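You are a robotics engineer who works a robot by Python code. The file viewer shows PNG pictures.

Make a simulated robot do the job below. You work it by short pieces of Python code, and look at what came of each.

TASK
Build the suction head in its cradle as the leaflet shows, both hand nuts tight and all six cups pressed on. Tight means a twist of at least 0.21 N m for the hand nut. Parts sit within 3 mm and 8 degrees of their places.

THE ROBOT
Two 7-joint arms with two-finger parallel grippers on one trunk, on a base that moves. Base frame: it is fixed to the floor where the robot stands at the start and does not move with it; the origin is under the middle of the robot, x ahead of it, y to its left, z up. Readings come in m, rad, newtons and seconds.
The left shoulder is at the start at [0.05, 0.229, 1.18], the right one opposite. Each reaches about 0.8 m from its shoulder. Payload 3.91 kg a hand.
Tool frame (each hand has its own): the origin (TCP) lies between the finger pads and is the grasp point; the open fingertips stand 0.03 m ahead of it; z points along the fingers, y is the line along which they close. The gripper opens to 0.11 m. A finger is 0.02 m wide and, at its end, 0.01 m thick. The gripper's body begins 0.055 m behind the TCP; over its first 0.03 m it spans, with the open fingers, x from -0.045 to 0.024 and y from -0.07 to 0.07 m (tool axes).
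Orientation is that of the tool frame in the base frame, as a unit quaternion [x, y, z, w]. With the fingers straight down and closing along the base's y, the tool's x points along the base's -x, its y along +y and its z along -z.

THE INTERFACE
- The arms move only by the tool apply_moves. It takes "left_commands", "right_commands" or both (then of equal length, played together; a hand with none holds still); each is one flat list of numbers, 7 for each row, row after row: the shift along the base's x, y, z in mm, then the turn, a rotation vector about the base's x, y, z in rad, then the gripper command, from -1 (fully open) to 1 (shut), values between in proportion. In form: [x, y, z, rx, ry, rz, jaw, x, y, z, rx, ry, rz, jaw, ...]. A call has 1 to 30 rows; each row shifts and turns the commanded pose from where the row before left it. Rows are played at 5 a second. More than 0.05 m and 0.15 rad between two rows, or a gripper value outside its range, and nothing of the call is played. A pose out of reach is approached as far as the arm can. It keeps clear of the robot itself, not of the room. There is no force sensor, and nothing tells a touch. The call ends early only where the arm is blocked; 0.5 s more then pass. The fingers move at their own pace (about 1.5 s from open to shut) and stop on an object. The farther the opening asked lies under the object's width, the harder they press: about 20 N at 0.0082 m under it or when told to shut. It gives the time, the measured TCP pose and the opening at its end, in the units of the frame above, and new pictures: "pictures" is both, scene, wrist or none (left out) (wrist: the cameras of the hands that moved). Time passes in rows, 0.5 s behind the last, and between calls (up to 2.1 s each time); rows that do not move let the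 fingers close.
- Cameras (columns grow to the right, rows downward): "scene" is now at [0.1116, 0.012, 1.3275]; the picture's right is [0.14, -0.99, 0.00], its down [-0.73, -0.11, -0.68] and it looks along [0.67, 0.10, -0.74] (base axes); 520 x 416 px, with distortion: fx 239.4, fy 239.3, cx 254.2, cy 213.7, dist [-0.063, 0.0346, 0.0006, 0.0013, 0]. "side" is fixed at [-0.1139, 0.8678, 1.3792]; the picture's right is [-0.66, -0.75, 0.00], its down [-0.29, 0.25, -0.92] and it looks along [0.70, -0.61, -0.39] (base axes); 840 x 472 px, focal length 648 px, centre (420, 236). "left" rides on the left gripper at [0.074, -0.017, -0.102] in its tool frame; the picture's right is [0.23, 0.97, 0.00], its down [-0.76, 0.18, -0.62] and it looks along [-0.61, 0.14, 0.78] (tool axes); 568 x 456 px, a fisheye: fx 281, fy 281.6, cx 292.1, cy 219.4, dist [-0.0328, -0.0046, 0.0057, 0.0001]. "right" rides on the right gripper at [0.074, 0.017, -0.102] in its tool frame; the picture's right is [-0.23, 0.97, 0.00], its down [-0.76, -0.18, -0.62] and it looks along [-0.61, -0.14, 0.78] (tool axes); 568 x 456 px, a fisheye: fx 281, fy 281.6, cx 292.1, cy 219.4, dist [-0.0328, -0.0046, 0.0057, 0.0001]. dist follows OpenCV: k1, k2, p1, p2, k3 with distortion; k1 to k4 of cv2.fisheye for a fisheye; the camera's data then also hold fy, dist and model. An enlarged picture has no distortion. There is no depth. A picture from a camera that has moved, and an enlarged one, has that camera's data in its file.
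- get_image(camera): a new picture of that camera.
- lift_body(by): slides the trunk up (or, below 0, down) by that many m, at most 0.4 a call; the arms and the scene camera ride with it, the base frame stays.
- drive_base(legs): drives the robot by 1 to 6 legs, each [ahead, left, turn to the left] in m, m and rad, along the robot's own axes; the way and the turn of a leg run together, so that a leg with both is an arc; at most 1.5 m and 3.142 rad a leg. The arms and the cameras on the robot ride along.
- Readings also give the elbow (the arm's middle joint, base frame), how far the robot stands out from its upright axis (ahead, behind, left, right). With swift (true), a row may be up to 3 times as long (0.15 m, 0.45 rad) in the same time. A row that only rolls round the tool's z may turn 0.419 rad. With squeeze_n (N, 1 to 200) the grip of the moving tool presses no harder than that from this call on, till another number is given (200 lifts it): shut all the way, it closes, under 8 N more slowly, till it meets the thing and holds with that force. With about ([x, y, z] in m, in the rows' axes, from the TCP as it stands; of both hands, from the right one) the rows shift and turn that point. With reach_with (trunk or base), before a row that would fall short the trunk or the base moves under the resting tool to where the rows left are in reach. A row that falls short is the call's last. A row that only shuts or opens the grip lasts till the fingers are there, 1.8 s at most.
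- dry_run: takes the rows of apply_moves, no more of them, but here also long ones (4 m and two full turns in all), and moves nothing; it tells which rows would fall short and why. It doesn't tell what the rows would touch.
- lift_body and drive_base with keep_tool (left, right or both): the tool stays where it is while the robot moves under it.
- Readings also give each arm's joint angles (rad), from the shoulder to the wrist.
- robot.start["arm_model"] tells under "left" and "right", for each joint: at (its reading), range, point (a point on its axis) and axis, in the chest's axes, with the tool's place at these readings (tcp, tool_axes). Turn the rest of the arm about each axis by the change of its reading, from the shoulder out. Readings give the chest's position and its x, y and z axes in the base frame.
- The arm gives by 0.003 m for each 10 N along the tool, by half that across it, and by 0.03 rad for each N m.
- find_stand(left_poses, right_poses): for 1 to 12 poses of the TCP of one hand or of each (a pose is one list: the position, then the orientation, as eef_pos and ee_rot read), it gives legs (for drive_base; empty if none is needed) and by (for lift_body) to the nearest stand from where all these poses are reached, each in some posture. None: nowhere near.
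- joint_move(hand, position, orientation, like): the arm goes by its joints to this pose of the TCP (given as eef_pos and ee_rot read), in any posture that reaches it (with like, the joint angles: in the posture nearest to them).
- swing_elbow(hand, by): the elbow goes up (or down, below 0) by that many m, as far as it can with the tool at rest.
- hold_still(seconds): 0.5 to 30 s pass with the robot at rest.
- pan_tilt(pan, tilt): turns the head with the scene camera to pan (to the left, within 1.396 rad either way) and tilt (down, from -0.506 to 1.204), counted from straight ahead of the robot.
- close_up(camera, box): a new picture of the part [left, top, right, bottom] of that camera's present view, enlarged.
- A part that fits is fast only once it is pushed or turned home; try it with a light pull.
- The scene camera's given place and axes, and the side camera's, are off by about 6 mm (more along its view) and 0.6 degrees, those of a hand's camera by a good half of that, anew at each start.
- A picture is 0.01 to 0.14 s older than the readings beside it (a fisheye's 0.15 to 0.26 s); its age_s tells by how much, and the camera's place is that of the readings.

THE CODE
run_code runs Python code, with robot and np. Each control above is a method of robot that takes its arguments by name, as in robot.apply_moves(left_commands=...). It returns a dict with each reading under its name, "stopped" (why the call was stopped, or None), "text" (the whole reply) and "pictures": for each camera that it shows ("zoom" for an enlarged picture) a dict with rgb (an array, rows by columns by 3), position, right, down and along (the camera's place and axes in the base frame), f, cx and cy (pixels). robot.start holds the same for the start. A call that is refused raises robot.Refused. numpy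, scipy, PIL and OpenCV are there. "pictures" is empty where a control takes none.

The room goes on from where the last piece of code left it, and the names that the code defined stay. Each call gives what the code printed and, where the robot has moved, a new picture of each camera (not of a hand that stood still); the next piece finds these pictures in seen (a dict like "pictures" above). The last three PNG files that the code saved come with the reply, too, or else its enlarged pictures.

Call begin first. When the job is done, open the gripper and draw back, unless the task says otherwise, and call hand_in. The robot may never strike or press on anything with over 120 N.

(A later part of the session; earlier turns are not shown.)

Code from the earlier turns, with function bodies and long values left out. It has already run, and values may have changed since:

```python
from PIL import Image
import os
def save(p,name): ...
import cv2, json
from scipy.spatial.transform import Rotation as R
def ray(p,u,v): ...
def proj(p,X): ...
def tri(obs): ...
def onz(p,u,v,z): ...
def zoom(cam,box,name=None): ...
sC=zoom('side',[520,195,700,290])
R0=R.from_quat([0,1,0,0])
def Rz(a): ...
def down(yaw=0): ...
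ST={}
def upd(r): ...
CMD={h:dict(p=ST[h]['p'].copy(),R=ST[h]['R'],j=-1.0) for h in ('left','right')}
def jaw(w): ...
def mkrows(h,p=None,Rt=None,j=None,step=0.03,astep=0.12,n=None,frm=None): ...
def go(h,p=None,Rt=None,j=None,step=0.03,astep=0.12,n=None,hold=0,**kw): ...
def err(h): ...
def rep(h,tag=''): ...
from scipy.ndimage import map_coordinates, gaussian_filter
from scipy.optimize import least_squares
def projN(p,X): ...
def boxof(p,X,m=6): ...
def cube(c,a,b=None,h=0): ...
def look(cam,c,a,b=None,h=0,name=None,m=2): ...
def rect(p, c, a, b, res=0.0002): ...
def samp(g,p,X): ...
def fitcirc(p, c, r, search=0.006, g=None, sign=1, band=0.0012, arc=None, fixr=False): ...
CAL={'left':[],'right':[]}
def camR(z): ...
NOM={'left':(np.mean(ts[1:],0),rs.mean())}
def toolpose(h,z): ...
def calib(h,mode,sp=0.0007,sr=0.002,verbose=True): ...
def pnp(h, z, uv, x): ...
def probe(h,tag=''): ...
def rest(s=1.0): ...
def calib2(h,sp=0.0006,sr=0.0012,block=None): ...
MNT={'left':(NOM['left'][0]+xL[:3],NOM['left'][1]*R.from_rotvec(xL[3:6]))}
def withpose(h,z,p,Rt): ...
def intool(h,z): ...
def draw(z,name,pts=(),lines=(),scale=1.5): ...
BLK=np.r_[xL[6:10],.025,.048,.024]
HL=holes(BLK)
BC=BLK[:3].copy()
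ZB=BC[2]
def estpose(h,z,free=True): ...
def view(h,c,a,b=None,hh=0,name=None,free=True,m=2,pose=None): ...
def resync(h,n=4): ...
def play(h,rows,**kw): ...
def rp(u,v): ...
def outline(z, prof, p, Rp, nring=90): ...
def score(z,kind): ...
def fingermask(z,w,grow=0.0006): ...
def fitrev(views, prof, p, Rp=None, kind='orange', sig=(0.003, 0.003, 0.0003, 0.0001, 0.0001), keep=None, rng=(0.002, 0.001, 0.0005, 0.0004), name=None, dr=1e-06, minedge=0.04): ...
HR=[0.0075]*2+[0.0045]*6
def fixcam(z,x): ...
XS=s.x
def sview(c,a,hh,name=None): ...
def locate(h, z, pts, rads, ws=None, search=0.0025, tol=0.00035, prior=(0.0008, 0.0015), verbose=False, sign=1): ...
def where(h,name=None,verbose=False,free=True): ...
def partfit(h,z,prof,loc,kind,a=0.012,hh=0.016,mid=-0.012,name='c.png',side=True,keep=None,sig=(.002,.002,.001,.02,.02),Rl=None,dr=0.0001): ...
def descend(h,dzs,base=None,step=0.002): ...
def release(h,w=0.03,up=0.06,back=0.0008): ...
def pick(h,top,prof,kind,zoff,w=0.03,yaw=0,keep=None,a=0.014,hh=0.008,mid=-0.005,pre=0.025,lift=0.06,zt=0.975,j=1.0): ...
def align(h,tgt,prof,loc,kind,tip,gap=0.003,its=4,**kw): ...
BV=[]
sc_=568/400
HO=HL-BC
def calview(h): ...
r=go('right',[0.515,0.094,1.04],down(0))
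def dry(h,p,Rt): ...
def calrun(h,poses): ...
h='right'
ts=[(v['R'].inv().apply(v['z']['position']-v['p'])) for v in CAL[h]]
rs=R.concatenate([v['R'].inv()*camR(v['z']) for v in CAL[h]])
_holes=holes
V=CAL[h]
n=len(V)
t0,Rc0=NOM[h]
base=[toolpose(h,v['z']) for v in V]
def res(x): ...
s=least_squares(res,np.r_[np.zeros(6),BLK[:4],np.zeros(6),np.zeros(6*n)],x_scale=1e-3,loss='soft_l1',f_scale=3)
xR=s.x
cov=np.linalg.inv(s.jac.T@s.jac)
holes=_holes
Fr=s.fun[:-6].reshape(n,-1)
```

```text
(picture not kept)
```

```python
def calib3(h,sel):
    V=CAL[h]; n=len(V); t0,Rc0=NOM[h]; base=[toolpose(h,v['z']) for v in V]
    def res(x):
        t=t0+x[:3]; Rc=Rc0*R.from_rotvec(x[3:6]); H=holes(np.r_[x[6:10],.025,.048,.024])[sel]; out=[]
        for i,v in enumerate(V):
            d=x[16+6*i:22+6*i]; p=base[i][0]+d[:3]; Rt=R.from_rotvec(d[3:])*base[i][1]
            c=(Rt*Rc).inv().apply(H-(p+Rt.apply(t))); z=v['z']
            uv=np.stack([z['cx']+z['f']*c[:,0]/c[:,2],z['cy']+z['f']*c[:,1]/c[:,2]],1)
            out+=list(d[:3]/0.0006)+list(d[3:]/0.0012)
            out+=list((p-v['p'])/0.0006)+list((Rt*v['R'].inv()).as_rotvec()/0.0015)
            out+=list((p-v['cmdp']-x[10:13])/0.0006)+list(((v['cmdR'].inv()*Rt).as_rotvec()-x[13:16])/0.004)+list(((uv-v['uv'])/0.06).ravel())
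        out+=list(x[:3]/0.008)+list(x[3:6]/0.008)
        return np.array(out)
    s=least_squares(res,np.r_[np.zeros(6),BLK[:4],np.zeros(6),np.zeros(6*n)],x_scale=1e-3,loss='soft_l1',f_scale=3); x=s.x
    print(h,'cost',s.cost,'mount',x[:6]*1000,'block',x[6:10]*1000,'cmdoff',x[10:16]*1000)
    F=s.fun[:-6].reshape(n,-1); print([round(float(np.sqrt(np.mean(F[:,a:b]**2))),2) for a,b in[(0,3),(3,6),(6,9),(9,12),(12,15),(15,18),(18,40)]]); print(np.round(np.c_[F[:,12:15]*.6,F[:,15:18]*4],1))
    return x
xL2=calib3('left',slice(0,8)); xR=calib3('right',slice(2,8))
MNT['right']=(NOM['right'][0]+xR[:3],NOM['right'][1]*R.from_rotvec(xR[3:6]))
go('right',j=jaw(0.03)); rest(1)
zt=intool('right',zoom('right',[222,130,362,270]))
w=ST['right']['w']/2
draw(zt,'a.png',lines=[[[a*.01,s*w,zz] for a,zz in[(-1,-.02),(-1,.03),(1,.03),(1,-.02)]] for s in(-1,1)]+[[[.01,s*w,.03],[.01,s*(w+.01),.03],[.01,s*(w+.01),0]] for s in(-1,1)],pts=[[0,0,0],[0,0,.03]])
```

```text
left cost 238.71993738949675 mount [ 4.0943 -0.9313 -5.3798  0.6344  4.7433  5.0082] block [515.0946  94.0378 882.0343  -0.0253] cmdoff [-0.3324 -1.3991  0.7572  0.3932  1.5917 -1.7482]
[1.1, 0.63, 1.18, 0.62, 0.78, 0.64, 0.75]
[[-0.6  0.5 -0.5 -0.3  2.8 -3.7]
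 [-0.  -0.  -0.5 -1.6  2.1 -3.4]
 [-0.  -0.2 -0.6  1.   1.2 -3.2]
 [ 0.5 -1.  -0.8  0.   2.9 -3.4]
 [ 0.4  0.1  0.3  0.9  1.9 -3.4]
 [ 0.6 -0.4 -0.2 -0.4  2.7 -3.4]
 [ 0.5 -0.4  0.6 -0.   1.5 -3.5]
 [ 0.9  0.3  0.7  2.5 -0.7 -0.7]
 [-0.2  0.3  0.6  2.7  0.4  5.7]
 [ 0.2 -0.1 -0.2 -2.3 -2.7  4.9]
 [-0.4  0.2 -1.   3.4 -2.9 -1.3]
 [ 0.3  0.3 -0.3 -1.8  0.2  4.2]
 [-0.3  0.2  0.2 -1.2 -1.8  0.8]
 [ 0.3  0.2  0.5 -1.7 -2.6  2.8]
 [ 0.2  0.7  0.  -0.5 -1.5  1.5]
 [-0.7  0.   0.2 -2.  -3.1  5.9]
 [-1.   0.5  0.  -3.6 -2.3  0.6]
 [-0.1  0.4  0.  -1.3 -3.3 -1. ]
 [-0.1 -0.2  0.5  2.1  4.4  3. ]
 [-0.7  0.   1.  -0.6  4.1 -2.2]
 [-0.4 -0.3 -0.1  4.6 -2.   0. ]
 [ 0.  -0.5  0.2 -0.  -0.5  3.2]
 [ 0.5 -0.6 -0.7  0.4 -0.5 -2.4]]
right cost 305.58753618899186 mount [-1.683   0.9314  3.1899 -3.3653 -1.7593  2.9062] block [514.6151  94.8613 882.1908  -1.2272] cmdoff [ -0.7869  -1.139    0.4696 -35.0102  -1.7086   0.7833]
[1.17, 0.55, 1.09, 0.73, 1.13, 3.04, 0.36]
[[ -0.5   1.    0.   34.5   1.8   1.8]
 [ -0.1   1.9   0.4  34.9   1.4   1.7]
 [ -0.4   1.8   0.3  35.4   1.4   1.9]
 [ -0.1   0.3   0.4  34.7   1.6   1.6]
 [ -0.    1.3   0.1  34.6   1.4   1.6]
 [  0.9   1.6   0.2  33.1  -0.9   0.6]
 [ -0.3   1.9   0.2  35.1  -2.1  -4.2]
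 [  0.3  -1.4   0.   -7.7   1.1  -1.1]
 [  0.4  -0.9   0.2  -6.6  -2.1   1. ]
 [ -0.3  -0.6   0.6 -10.8   2.8  -2.2]
 [ -0.3  -1.2  -0.1  -7.4  -2.1   0.4]
 [ -0.9  -0.7  -0.   -7.2  -1.9  -2.8]
 [ -0.2  -0.2  -0.4  -6.9  -1.8  -2.8]
 [ -0.5  -1.4  -0.   -6.2   4.8  -3.3]
 [  0.5  -0.3  -0.5  -8.8   3.3  -1. ]
 [  0.1  -0.5  -0.4  -5.8  -1.7   1. ]
 [ -0.1  -0.4   0.2 -10.7   3.5   1.1]
 [  0.3   0.1  -0.2  -3.7  -1.7   3.3]
 [  0.5  -0.5  -0.3  -4.2  -3.   -1.4]
 [  0.5  -0.   -0.2  -4.4  -3.3  -1. ]
 [  0.4  -0.4  -0.4  -3.4  -1.9   3.7]]
at 267 s; pictures: scene, right, side, a.png
```

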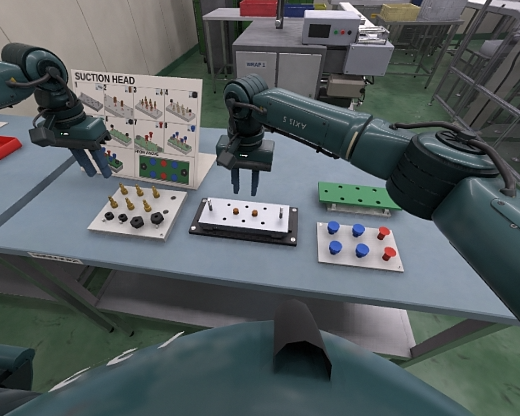

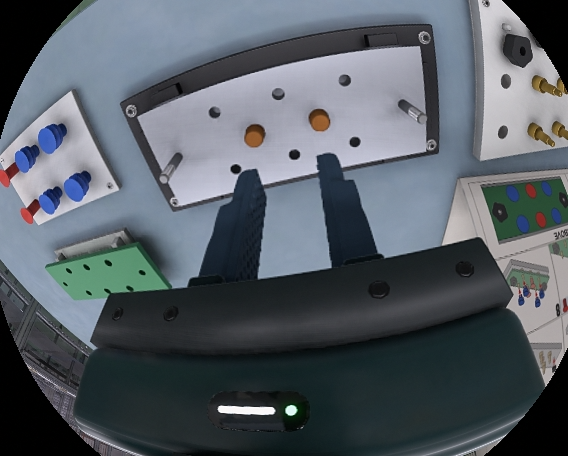

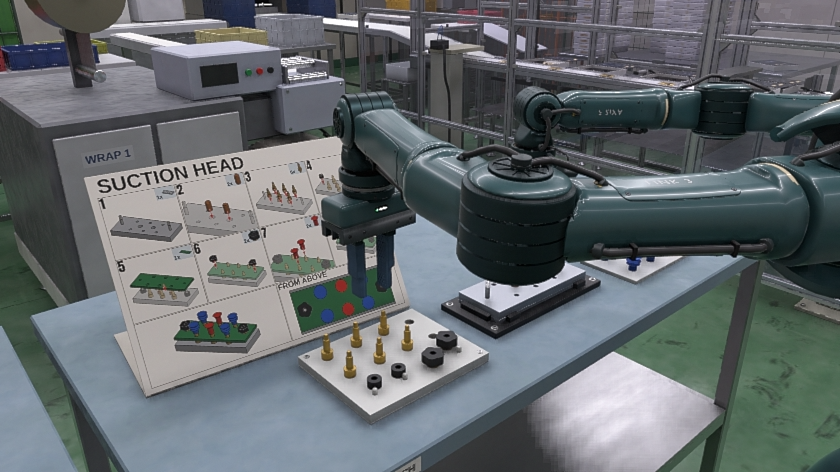

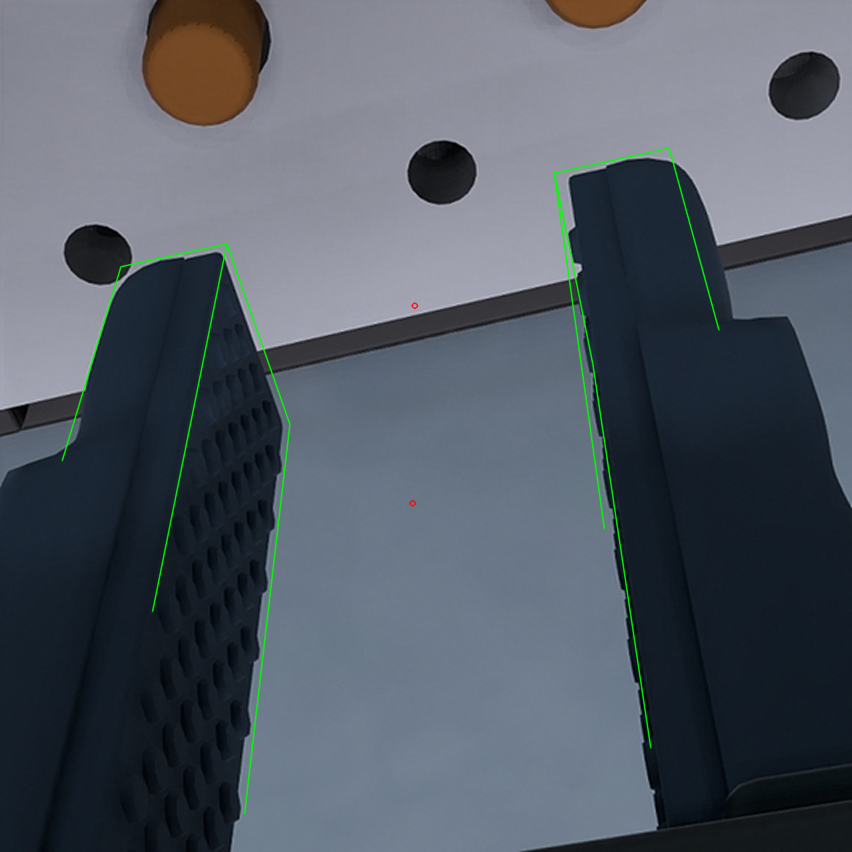

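```python
def resync(h,n=4,verbose=True):
    ps=[];Rs=[]
    for i in range(n):
        s=1 if i%2==0 else -1
        go(h,CMD[h]['p']+[0,0,0.002*s]); rest(0.8)
        raw=robot.get_image(camera=h)['pictures'][h]; tp,tR=toolpose(h,raw)
        ps+=[tp-CMD[h]['p'],ST[h]['p']-CMD[h]['p']]; Rs+=[(tR*CMD[h]['R'].inv()).as_rotvec(),(ST[h]['R']*CMD[h]['R'].inv()).as_rotvec()]
    dp=np.mean(ps,0); dr=np.mean(Rs,0)
    if verbose: print('resync',np.round(dp*1000,1),np.round(dr*1000,1))
    CMD[h]['p']=CMD[h]['p']+dp; CMD[h]['R']=R.from_rotvec(dr)*CMD[h]['R']
def fgo(h,p=None,Rt=None,j=None,t=1.0,**kw):
    # free-air move, settle, and check tracking
    p=CMD[h]['p'].copy() if p is None else np.array(p,float); Rt=Rt or CMD[h]['R']
    for k in range(2):
        go(h,p,Rt,j,**kw); rest(t); e=err(h)
        if np.linalg.norm(e[0])<3.0 and np.linalg.norm(e[1])<14: return
        print('drift',h,np.round(e[0],1),np.round(e[1],1)); resync(h,2)
    go(h,p,Rt,j,**kw); rest(t)
go('right',[0.5,0.0,1.0],down(0),j=-1); rest(1); resync('right',4); fgo('right',[0.5,0.0,1.0],down(0)); rep('right')
sd=fixcam(sC,XS); rc=robot.start['pictures']['right']
print('plate',onz(sd,250,128,0.88),'cups',onz(sd,545,250,0.89))
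PV=[];CV=[]
for p,yaw in [([0.50,-0.15,0.99],0),([0.50,-0.12,0.99],-1.57),([0.52,-0.2,0.99],0.5)]:
    fgo('right',p,down(yaw)); rep('right'); CV.append(view('right',[0.49,-0.15,0.875],0.06,0.09,0.015))
for i in range(3): Image.fromarray(rect(CV[i],[0.49,-0.15,0.858],0.08,0.11,0.00025)).save('abc'[i]+'.png')
```

```text
resync [ 0.1 -0.8 -0.5] [39.7  1.9 -3.7]
 right p [ 0.5001 -0.0003  1.0011] dp [ 0.1 -0.3  1.1] dr [ 6. -2.  6.] w 0.1099 q7 -2.002 t 276.0
plate [ 0.6377 -0.205   0.88  ] cups [ 0.4632 -0.1622  0.89  ]
 right p [ 0.5018 -0.1521  0.9902] dp [ 1.8 -2.1  0.2] dr [ 4. -4.  6.] w 0.1099 q7 -2.173 t 278.6
 right p [ 0.5    -0.1227  0.9891] dp [ 0.  -2.7 -0.9] dr [-4.2 -4.2  3.4] w 0.1099 q7 -0.553 t 282.7
 right p [ 0.5193 -0.2013  0.9895] dp [-0.7 -1.3 -0.5] dr [ 2.4 -1.4 -0.8] w 0.1099 q7 -2.812 t 287.8
at 288 s; pictures: scene, right, side, a.png, b.png, c.png
```

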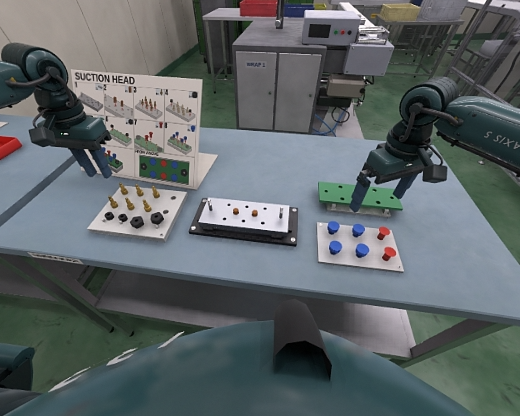

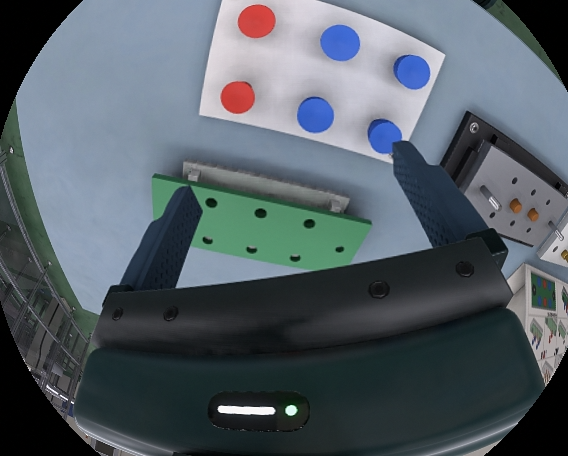

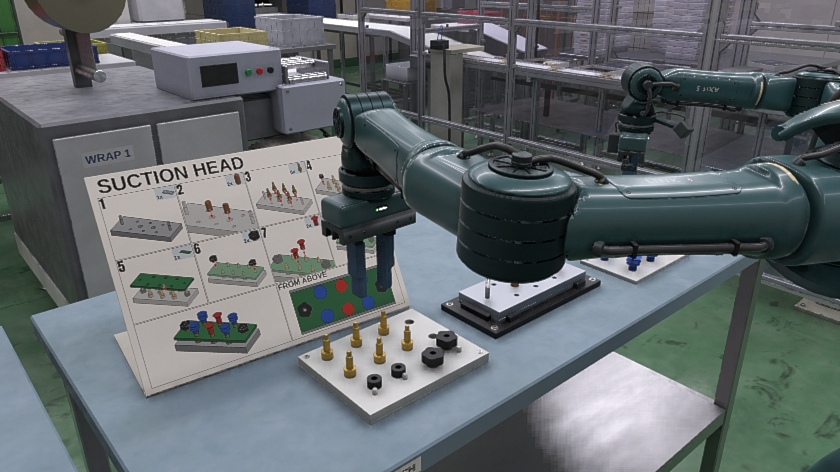

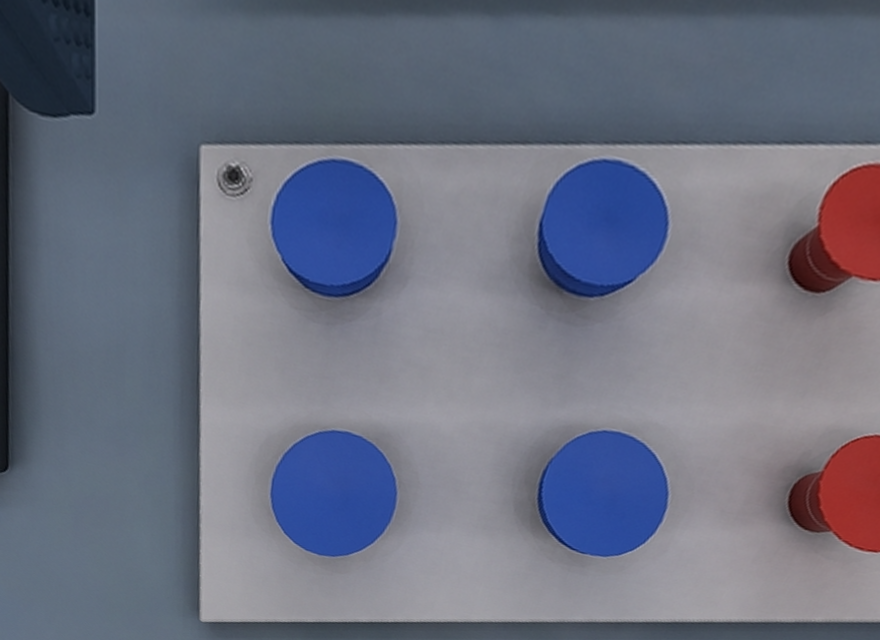

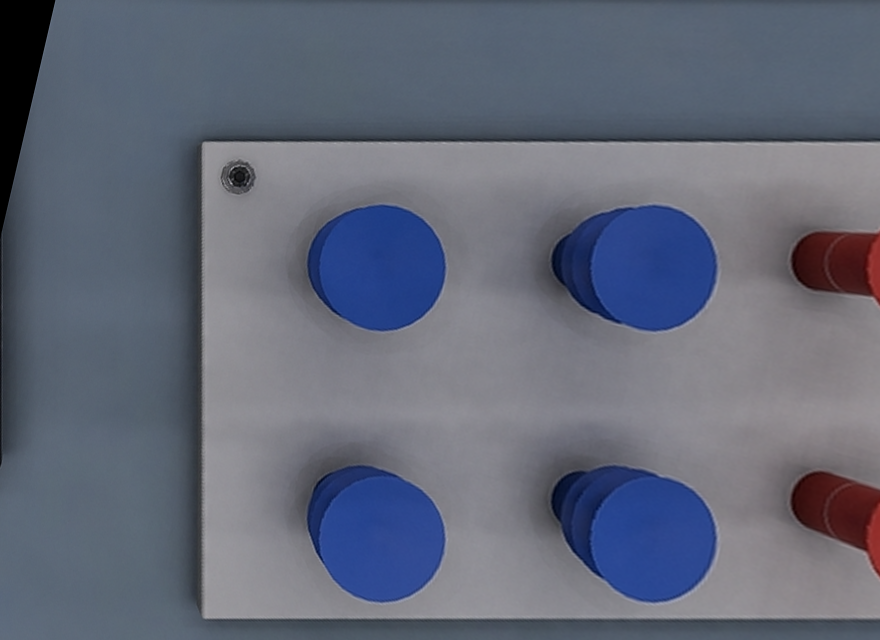

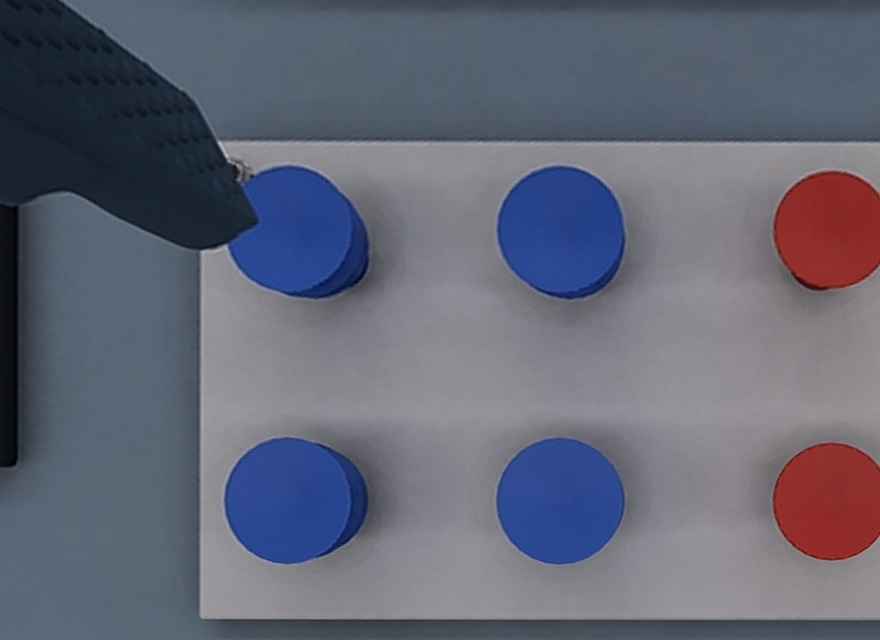

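```python
go('right',[0.48,-0.27,1.05],down(0))
RB=Rz(BLK[3])
def B(x,y,z=0): return BC+RB.apply([x,y,z])
def rectedges(hx,hy,z=0,c=(0,0),sides='nlrf'):
    P=[];N=[]
    if 'n' in sides:
        for y in np.arange(-hy+.003,hy-.002,.002): P.append(B(c[0]-hx,c[1]+y,z));N.append(RB.apply([-1,0,0]))
    if 'f' in sides:
        for y in np.arange(-hy+.003,hy-.002,.002): P.append(B(c[0]+hx,c[1]+y,z));N.append(RB.apply([1,0,0]))
    for s,k in((1,'l'),(-1,'r')):
        if k in sides:
            for x in np.arange(-hx+.003,hx-.002,.002): P.append(B(c[0]+x,c[1]+s*hy,z));N.append(RB.apply([0,s,0]))
    return np.array(P),np.array(N)
def bodymask(z):
    # gripper body: everything whose ray crosses tool z=-0.055 at x<0.03
    H,W=z['rgb'].shape[:2]; u,v=np.meshgrid(np.arange(W),np.arange(H))
    d=((u-z['cx'])/z['f'])[...,None]*z['right']+((v-z['cy'])/z['f'])[...,None]*z['down']+z['along']
    d=d@z['tR'].as_matrix(); o=MNT[z['h']][0]; x=o[0]+d[...,0]/np.maximum(d[...,2],1e-3)*(-0.055-o[2])
    return (x<0.028)
def edgeobs(z,P,N,w,g=None,rg=0.002,thr=2.0):
    if g is None: g=gaussian_filter(z['rgb'].astype(float).mean(-1),0.7)
    m=(fingermask(z,w,0.0025)>0)|bodymask(z); H,W=g.shape
    uv=projN(z,P); ok=(uv[:,0]>12)&(uv[:,1]>12)&(uv[:,0]<W-12)&(uv[:,1]<H-12)&((P-z['position'])@z['along']>0.02); P,N,uv=P[ok],N[ok],uv[ok]
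    ok=~m[uv[:,1].astype(int),uv[:,0].astype(int)]; P,N=P[ok],N[ok]
    if len(P)==0: return P,N,np.zeros((0,2))
    t=np.arange(-rg-.0004,rg+.0004,0.00002); v=samp(g,z,P[:,None]+N[:,None]*t[None,:,None]); d=-gaussian_filter(v,(0,6),order=(0,1))*5
    d[:,:20]=0;d[:,-20:]=0; k=d.argmax(1); ok=(d.max(1)>thr)&(k>20)&(k<len(t)-21)
    return P[ok],N[ok],projN(z,P+N*t[k][:,None])[ok]
def backz(z,uv,zz):
    d=((uv[:,0]-z['cx'])/z['f'])[:,None]*z['right']+((uv[:,1]-z['cy'])/z['f'])[:,None]*z['down']+z['along']
    return z['position']+d*((zz-z['position'][2])/d[:,2])[:,None]
for bv in BV:
    z=bv[0]; o=[]
    for sname in 'nflr':
        P,N,uv=edgeobs(z,*rectedges(.045,.11,sides=sname),0.11)
        e=((backz(z,uv,P[:,2])-P)*N).sum(1)*1000 if len(P) else [0]; o.append((sname,len(P),round(float(np.median(e)),2),round(float(np.median(np.abs(e-np.median(e)))),2)))
    print(o)
LM=dict(pts=list(HL[2:]),rads=HR[2:],edges=[(rectedges(.045,.11,sides='nlr'),None)])
def where(h,name=None,verbose=False,free=True,circles=True):
    raw=robot.get_image(camera=h)['pictures'][h]; pose=estpose(h,raw,free); q=withpose(h,raw,*pose); w=ST[h]['w']
    zs=[withpose(h,zoom(h,boxof(q,cube(B(-0.003,y,0),0.052,0.064),2)),*pose) for y in(-0.055,0.055)]
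    mk=lambda z,d:withpose(h,z,pose[0]+d[:3],R.from_rotvec(d[3:])*pose[1]); d=np.zeros(6)
    th=np.linspace(0,2*np.pi,24); U=np.stack([np.cos(th),np.sin(th),0*th],1)
    for rg in(0.003,0.0008):
        E=[];C=[]
        for z0 in zs:
            z=mk(z0,d); g=gaussian_filter(z['rgb'].astype(float).mean(-1),0.7)
            for (P,N),kind in LM['edges']: 
                o=edgeobs(z,P,N,w,g if kind is None else score(z,kind)*100,rg=rg)
                if len(o[0]): E.append((z0,)+o)
            if rg<0.002 and circles:
                m=fingermask(z,w,0.001); Hh,Wd=g.shape
                for X,r_ in zip(LM['pts'],LM['rads']):
                    uv=projN(z,X+U*(r_+0.001))
                    if uv.min()<3 or uv[:,0].max()>Wd-3 or uv[:,1].max()>Hh-3: continue
                    if m[uv[:,1].astype(int),uv[:,0].astype(int)].mean()>30: continue
                    c,rr,e=fitcirc(z,X,r_,0.0009,g)
                    if abs(rr-r_)<0.0003 and e<0.00008: C.append((z0,X,projN(z,c)[None]))
        def res(d):
            o=[((backz(mk(z0,d),uv,P[:,2])-P)*N).sum(1)/0.00015 for z0,P,N,uv in E]
            o+=[(backz(mk(z0,d),uv,X[2])[0]-X)[:2]/0.00005 for z0,X,uv in C]
            return np.r_[np.concatenate(o),d[:3]/0.001,d[3:]/0.0015]
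        s=least_squares(res,d,x_scale=1e-3,loss='soft_l1' if rg>0.002 else 'cauchy',f_scale=1.5); d=s.x
    n=len(C)+sum(len(e[1]) for e in E)//25
    if verbose: print('where: circles',len(C),'edge pts',sum(len(e[1]) for e in E),'d',np.round(d*1000,2),'med',round(np.median(np.abs(s.fun)),2))
    z=mk(zs[0],d)
    if name: Image.fromarray(np.concatenate([rect(mk(zs[i],d),B(0,y,LM.get('zr',0)),0.06,0.06,0.00022) for i,y in((1,0.06),(0,-0.06))],1)).save(name)
    return z,n
fgo('left',[0.52,0.12,0.975],down(0)); 
for c in(True,False): z,n=where('left',verbose=True,circles=c,name='a.png'); print(z['tp']*1000)
```

```text
[('n', 108, 0.18, 0.06), ('f', 80, 0.08, 0.1), ('l', 28, 0.14, 0.06), ('r', 41, 0.2, 0.1)]
[('n', 108, -0.04, 0.08), ('f', 108, 0.24, 0.06), ('l', 38, -0.1, 0.13), ('r', 43, 0.04, 0.02)]
[('n', 81, 0.04, 0.1), ('f', 107, 0.16, 0.06), ('l', 42, 0.2, 0.11), ('r', 29, -0.08, 0.06)]
[('n', 108, 0.14, 0.06), ('f', 85, -0.04, 0.1), ('l', 30, -0.15, 0.04), ('r', 42, 0.2, 0.11)]
where: circles 6 edge pts 201 d [-0.64 -0.06 -0.24  0.31 -0.04  0.91] med 0.13
[518.6379 119.4159 974.7053]
where: circles 0 edge pts 201 d [-0.64 -0.05 -0.25  0.27 -0.13  0.92] med 0.12
[518.6354 119.4186 974.6959]
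at 293 s; pictures: scene, right, left, side, a.png
```

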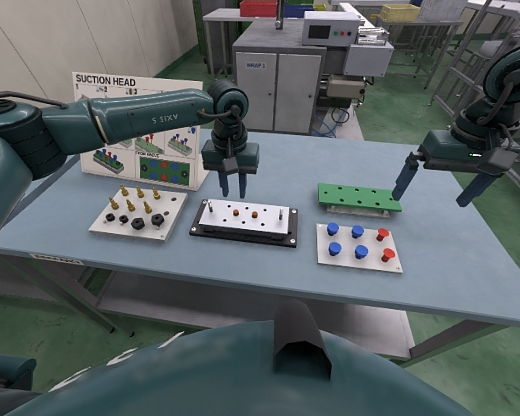

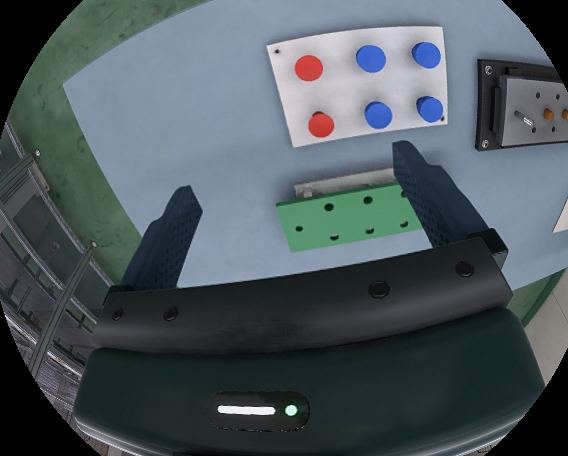

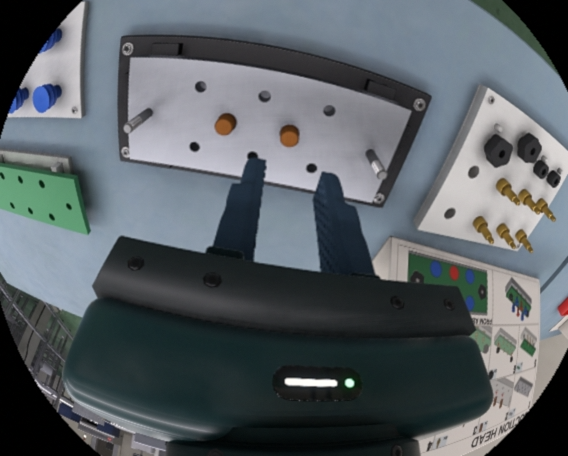

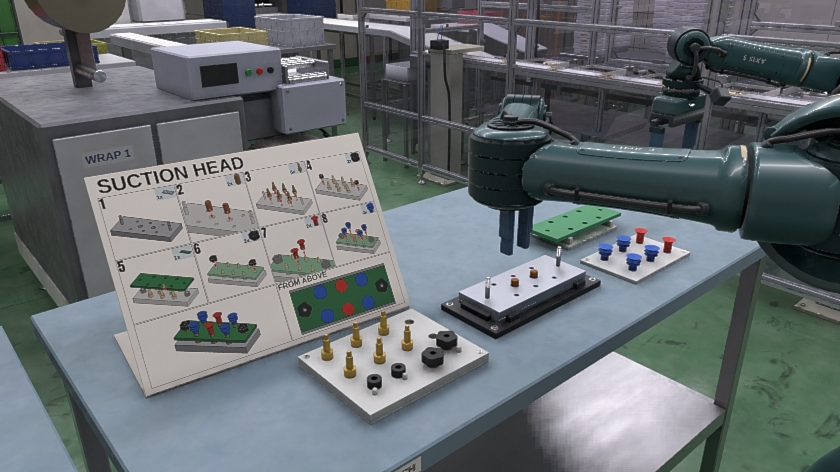

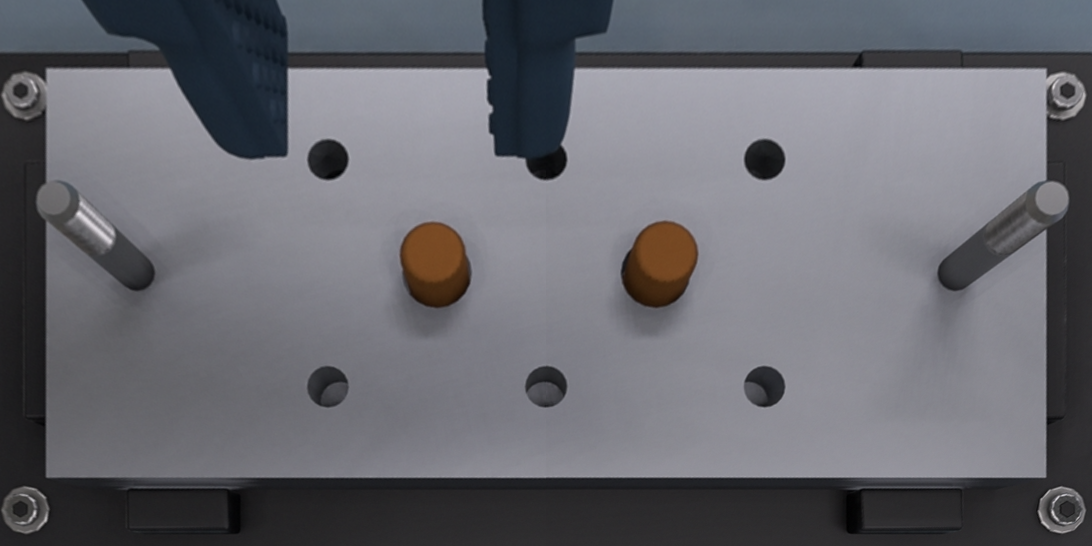

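```python
PS_top=[(0.0076,-0.0375),(0.008,-0.0371),(0.008,-0.0259),(0.0076,-0.0255),(0.00475,-0.0255),(0.00475,-0.0098),(0.0036,-0.0085),(0.00325,-0.0085),(0.00325,-0.0012),(0.0021,0)]
STEMS=[np.array([x,y,0.9043]) for x in(0.5599,0.505) for y in(0.3588,0.4087,0.4586)]
pick('left',STEMS[0],PS_top,'brass',0.0065,w=0.026,a=0.012,hh=0.022,mid=-0.019,pre=0.03,zt=0.985)
go('left',[HL[4][0],HL[4][1],0.985]); fgo('left',[HL[4][0],HL[4][1],0.948],step=0.015)
z,n=where('left',verbose=True)
PS=[(0.003,-0.0495),(0.004,-0.0485),(0.004,-0.0375)]+PS_top
pp,RR,loc,inf=partfit('left',z,PS,np.array([0,0,0.0065]),'brass',a=0.010,hh=0.028,mid=-0.025,keep=lambda P:P[:,2]>-0.045); print(loc*1000,inf)
sview(pp-[0,0,0.04],0.012,0.016,'b.png');
```

```text
pre [  0.77   0.5  -36.54] {'x': array([ 0.24,  0.07, -0.01,  0.  , -0.  ,  0.1 ]), 'n': 214, 'med': 0.126}
width 0.009
width 0.009
where: circles 9 edge pts 217 d [-1.31 -0.69 -0.13  0.07 -0.52  1.7 ] med 0.13
[-0.2466 -0.0195  7.3211] {'x': array([ 0.25, -0.02, -0.82,  4.87,  2.4 ,  0.1 ]), 'n': 142, 'med': 0.023}
at 308 s; pictures: scene, left, side, a.png, c.png, b.png
```

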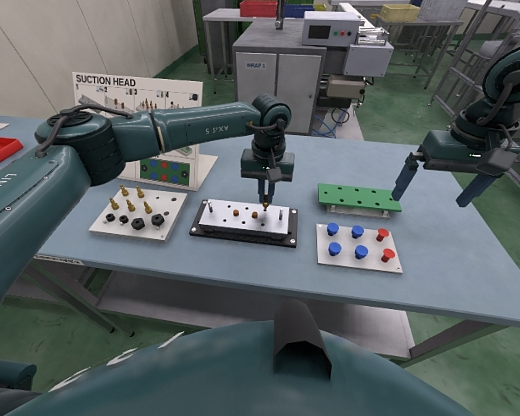

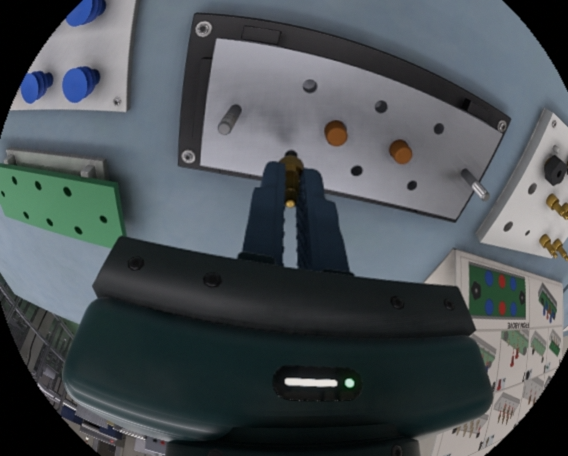

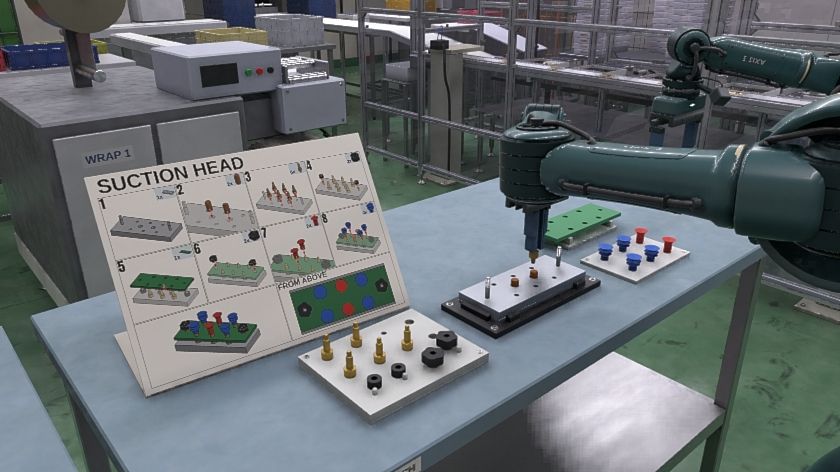

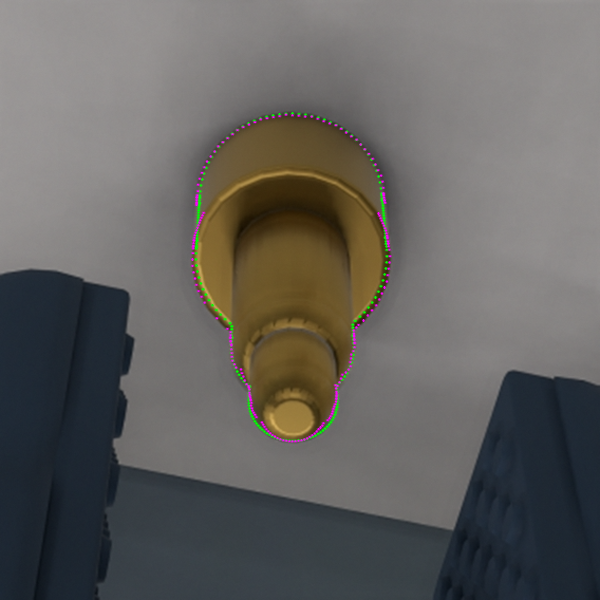

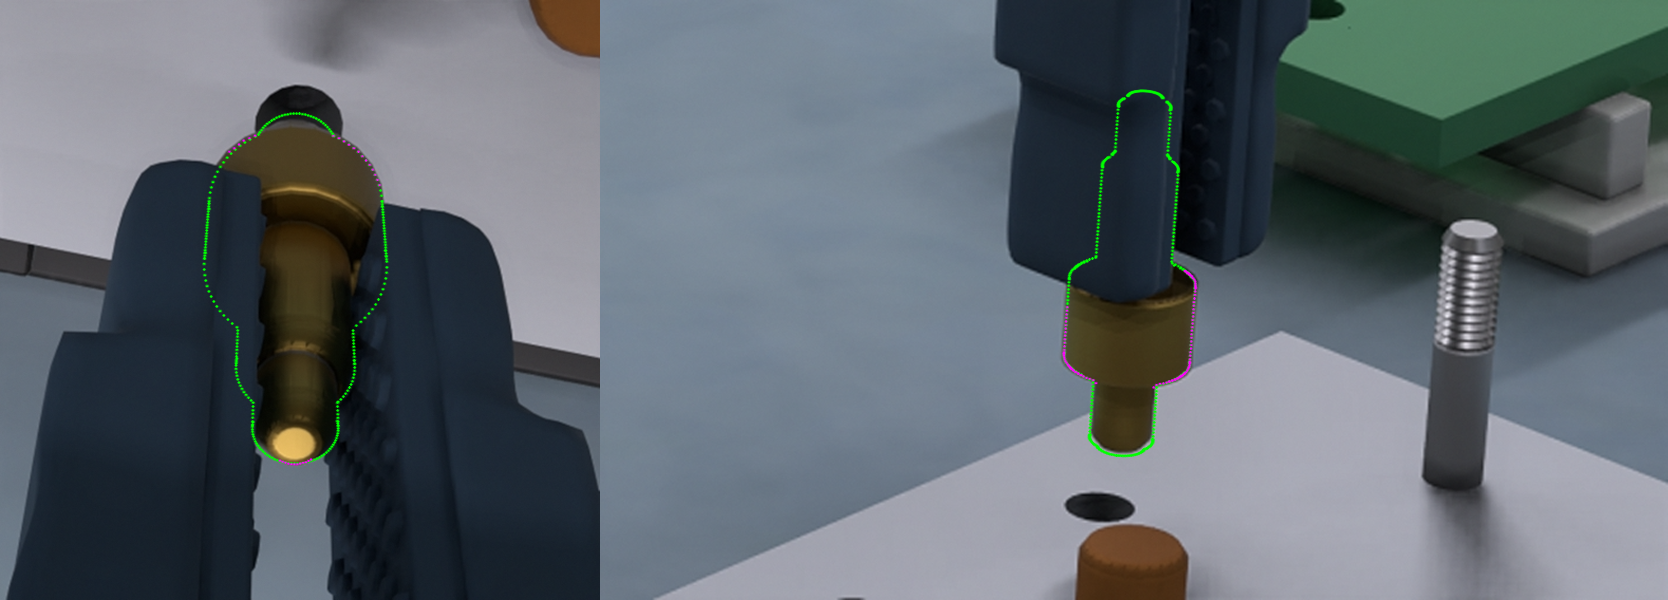

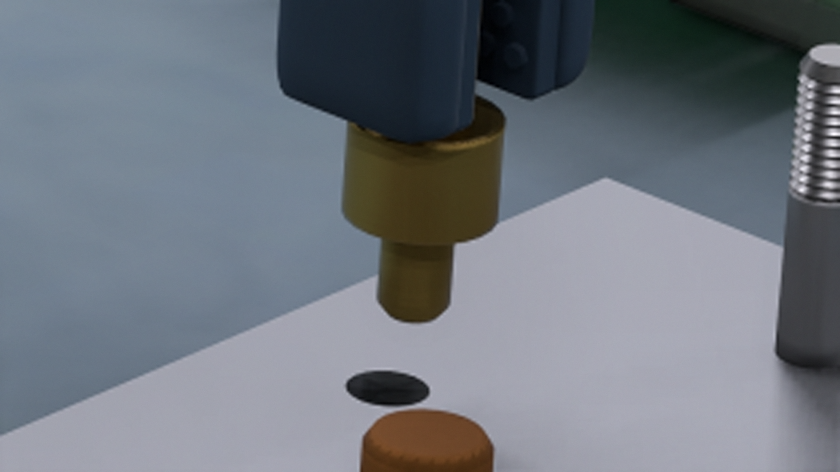

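```python
PS_top=[(0.0078,-0.0375),(0.0081,-0.0372),(0.0081,-0.0258),(0.0078,-0.0255),(0.00485,-0.0255),(0.00485,-0.0100),(0.0036,-0.0085),(0.00322,-0.0085),(0.00322,-0.0016),(0.0019,0)]
PS=[(0.0025,-0.0495),(0.00378,-0.048),(0.00378,-0.0375)]+PS_top
SK=dict(a=0.010,hh=0.028,mid=-0.025)
def putstem(i):
    z,e,loc,RR=align('left',HL[i],PS,np.array([0,0,0.007]),'brass',-0.0495,**SK)
    assert np.linalg.norm(e[:2])<0.0004
    b=(z['tp']-CMD['left']['p'])[2]*1000; print('base',round(b,2))
    ok=descend('left',[e[2]+0.003,0.006],b+0.5); assert ok
    z,n=where('left',free=False); top=z['tp']+z['tR'].apply(loc); gap=top[2]-0.0375-ZB; print('gap',gap*1000)
    descend('left',[gap+0.0022])
    z,n=where('left',free=False); top=z['tp']+z['tR'].apply(loc); print('top',np.round((top-HL[i])*1000,2))
    assert top[2]-ZB<0.0385
    release('left',0.026,up=0.065,back=0.0012)
putstem(4)
sview(HL[4]+[0,0,0.018],0.03,0.025,'b.png');
```

```text
17 e [-1.72 -1.06  9.59] loc [0.53 0.83 7.14] tilt [-17.8 -19.3   0. ] 253 0.061
16 e [ 0.04 -0.59  2.78] loc [0.44 0.63 7.14] tilt [-12.5 -16.3   0. ] 251 0.06
16 e [-0.06  0.4   2.64] loc [0.44 0.63 7.18] tilt [-12.7 -16.6   0. ] 256 0.046
16 e [-0.06  0.36  3.56] loc [0.5  0.71 7.12] tilt [-15.8 -17.6   0. ] 250 0.061
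base 0.27
 cmd z 0.9354 lag [-1.54 -0.75  0.3 ] n 16 read [-1.7 -1.4  0.1] w 0.009
 cmd z 0.9294 lag [-1.42 -0.94  0.09] n 16 read [-1.9 -1.  -0.4] w 0.009
gap 2.8027134676926746
 cmd z 0.9244 lag [-1.44 -0.76  2.39] n 14 read [-1.7 -1.   2.2] w 0.009
top [-0.19  1.21 37.6 ]
at 321 s; pictures: scene, left, side, c.png, b.png
```

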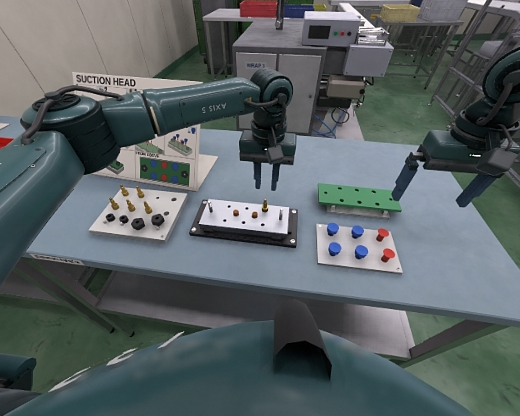

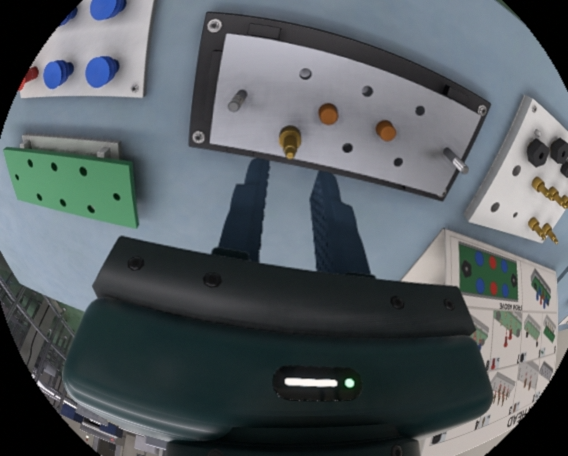

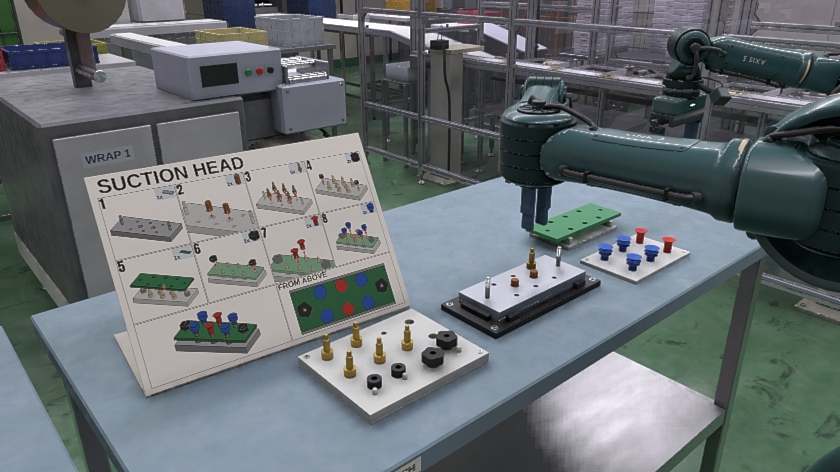

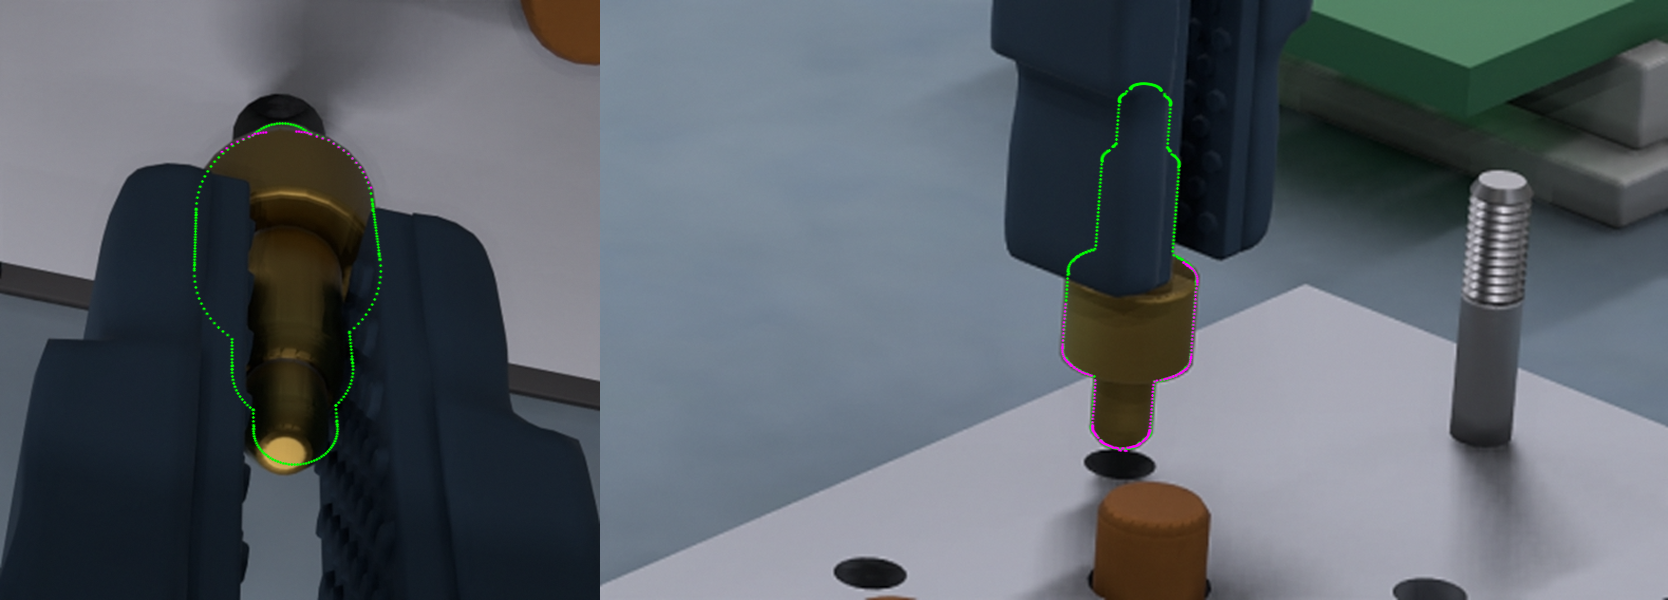

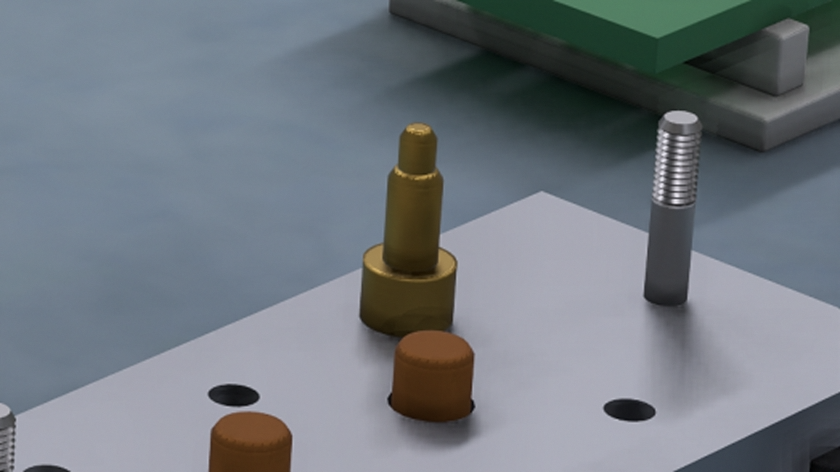

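```python
def fingermask(z,w,grow=0.0006,inner=None):
    inner=grow if inner is None else inner
    H,Wd=z['rgb'].shape[:2]; m=np.zeros((H,Wd),np.uint8)
    for s in(-1,1):
        for th,z0,z1,xw in[(0.0115,-0.055,0.0295,0.0097),(0.021,-0.055,0.008,0.0102)]:
            X=np.array([[a*(xw+grow),s*y,zz] for a in(-1,1) for y in(w/2-inner,w/2+th+grow) for zz in(z0,z1+grow)])
            cv2.fillConvexPoly(m,cv2.convexHull(np.round(projN(z,z['tR'].apply(X)+z['tp'])).astype(np.int32)),255)
    return m
def partfit(h,z,prof,loc,kind,a=0.012,hh=0.016,mid=-0.012,name='c.png',side=True,keep=None,sig=(.002,.00006,.001,.002,.006),Rl=None,dr=0.0001):
    pose=(z['tp'],z['tR']); loc=np.array([loc[0],0,loc[2]]); p0=z['tp']+z['tR'].apply(loc)
    zp=view(h,p0+[0,0,mid],a,a,hh,pose=pose); zp['mask']=fingermask(zp,ST[h]['w'],0.0005,-0.0003); vs=[zp]
    if side:
        zs=sview(p0+[0,0,mid-0.004],a+0.004,hh+0.004); zs.update(tp=pose[0],tR=pose[1]); zs['mask']=fingermask(zs,ST[h]['w']); vs.append(zs)
    pp,RR,inf=fitrev(vs,prof,p0,Rp=z['tR']*R0.inv() if Rl is None else z['tR']*Rl,kind=kind,sig=sig,dr=dr,name=name,keep=keep)
    return pp,RR,z['tR'].inv().apply(pp-z['tp']),inf
PS=[(0.0022,-0.0492),(0.00368,-0.0476),(0.00368,-0.0375)]+PS_top
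def dostem(k,i):
    pick('left',STEMS[k],PS_top,'brass',0.0065,w=0.026,a=0.012,hh=0.022,mid=-0.019,pre=0.03,zt=0.99,yaw=0.2 if STEMS[k][1]>0.43 else 0)
    assert 0.007<ST['left']['w']<0.011
    go('left',[HL[i][0],HL[i][1],0.99],down(0)); fgo('left',[HL[i][0]+0.0008,HL[i][1]+0.0006,0.946],step=0.015)
    LM['pts']=[HL[j] for j in FREE if j!=i]; LM['rads']=[0.0045]*len(LM['pts'])
    putstem(i); FREE.remove(i)
FREE=[2,3,5,6,7]
dostem(1,3); os.replace('c.png','c1.png'); dostem(2,2)
sview(BC+[0,0,0.018],0.05,0.025,'b.png');
```

```text
pre [  1.09   1.42 -37.1 ] {'x': array([-0.  ,  0.79, -0.  ,  0.  , -0.  ,  0.09]), 'n': 214, 'med': 0.1}
width 0.0087
width 0.0087
numpy/_core/fromnumeric.py:3860: RuntimeWarning: Mean of empty slice.
  return _methods._mean(a, axis=axis, dtype=dtype,
numpy/_core/_methods.py:144: RuntimeWarning: invalid value encountered in scalar divide
  ret = ret.dtype.type(ret / rcount)
12 e [-0.43  0.31  7.13] loc [ 0. -0.  7.] tilt [ 1.4 -0.1  3.2] 0 nan
Traceback (most recent call last):
  File "code31", line 24, in <module>
    dostem(1,3); os.replace('c.png','c1.png'); dostem(2,2)
    ~~~~~~^^^^^
  File "code31", line 22, in dostem
    putstem(i); FREE.remove(i)
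    ~~~~~~~^^^
  File "code30", line 5, in putstem
    z,e,loc,RR=align('left',HL[i],PS,np.array([0,0,0.007]),'brass',-0.0495,**SK)
               ~~~~~^^^^^^^^^^^^^^^^^^^^^^^^^^^^^^^^^^^^^^^^^^^^^^^^^^^^^^^^^^^^
  File "code21", line 17, in align
    assert n>=2 and inf['n']>40 and np.linalg.norm(e[:2])<0.005
           ^^^^^^^^^^^^^^^^^^^^^^^^^^^^^^^^^^^^^^^^^^^^^^^^^^^^
AssertionError
at 337 s; pictures: scene, left, side, a.png, c.png
```

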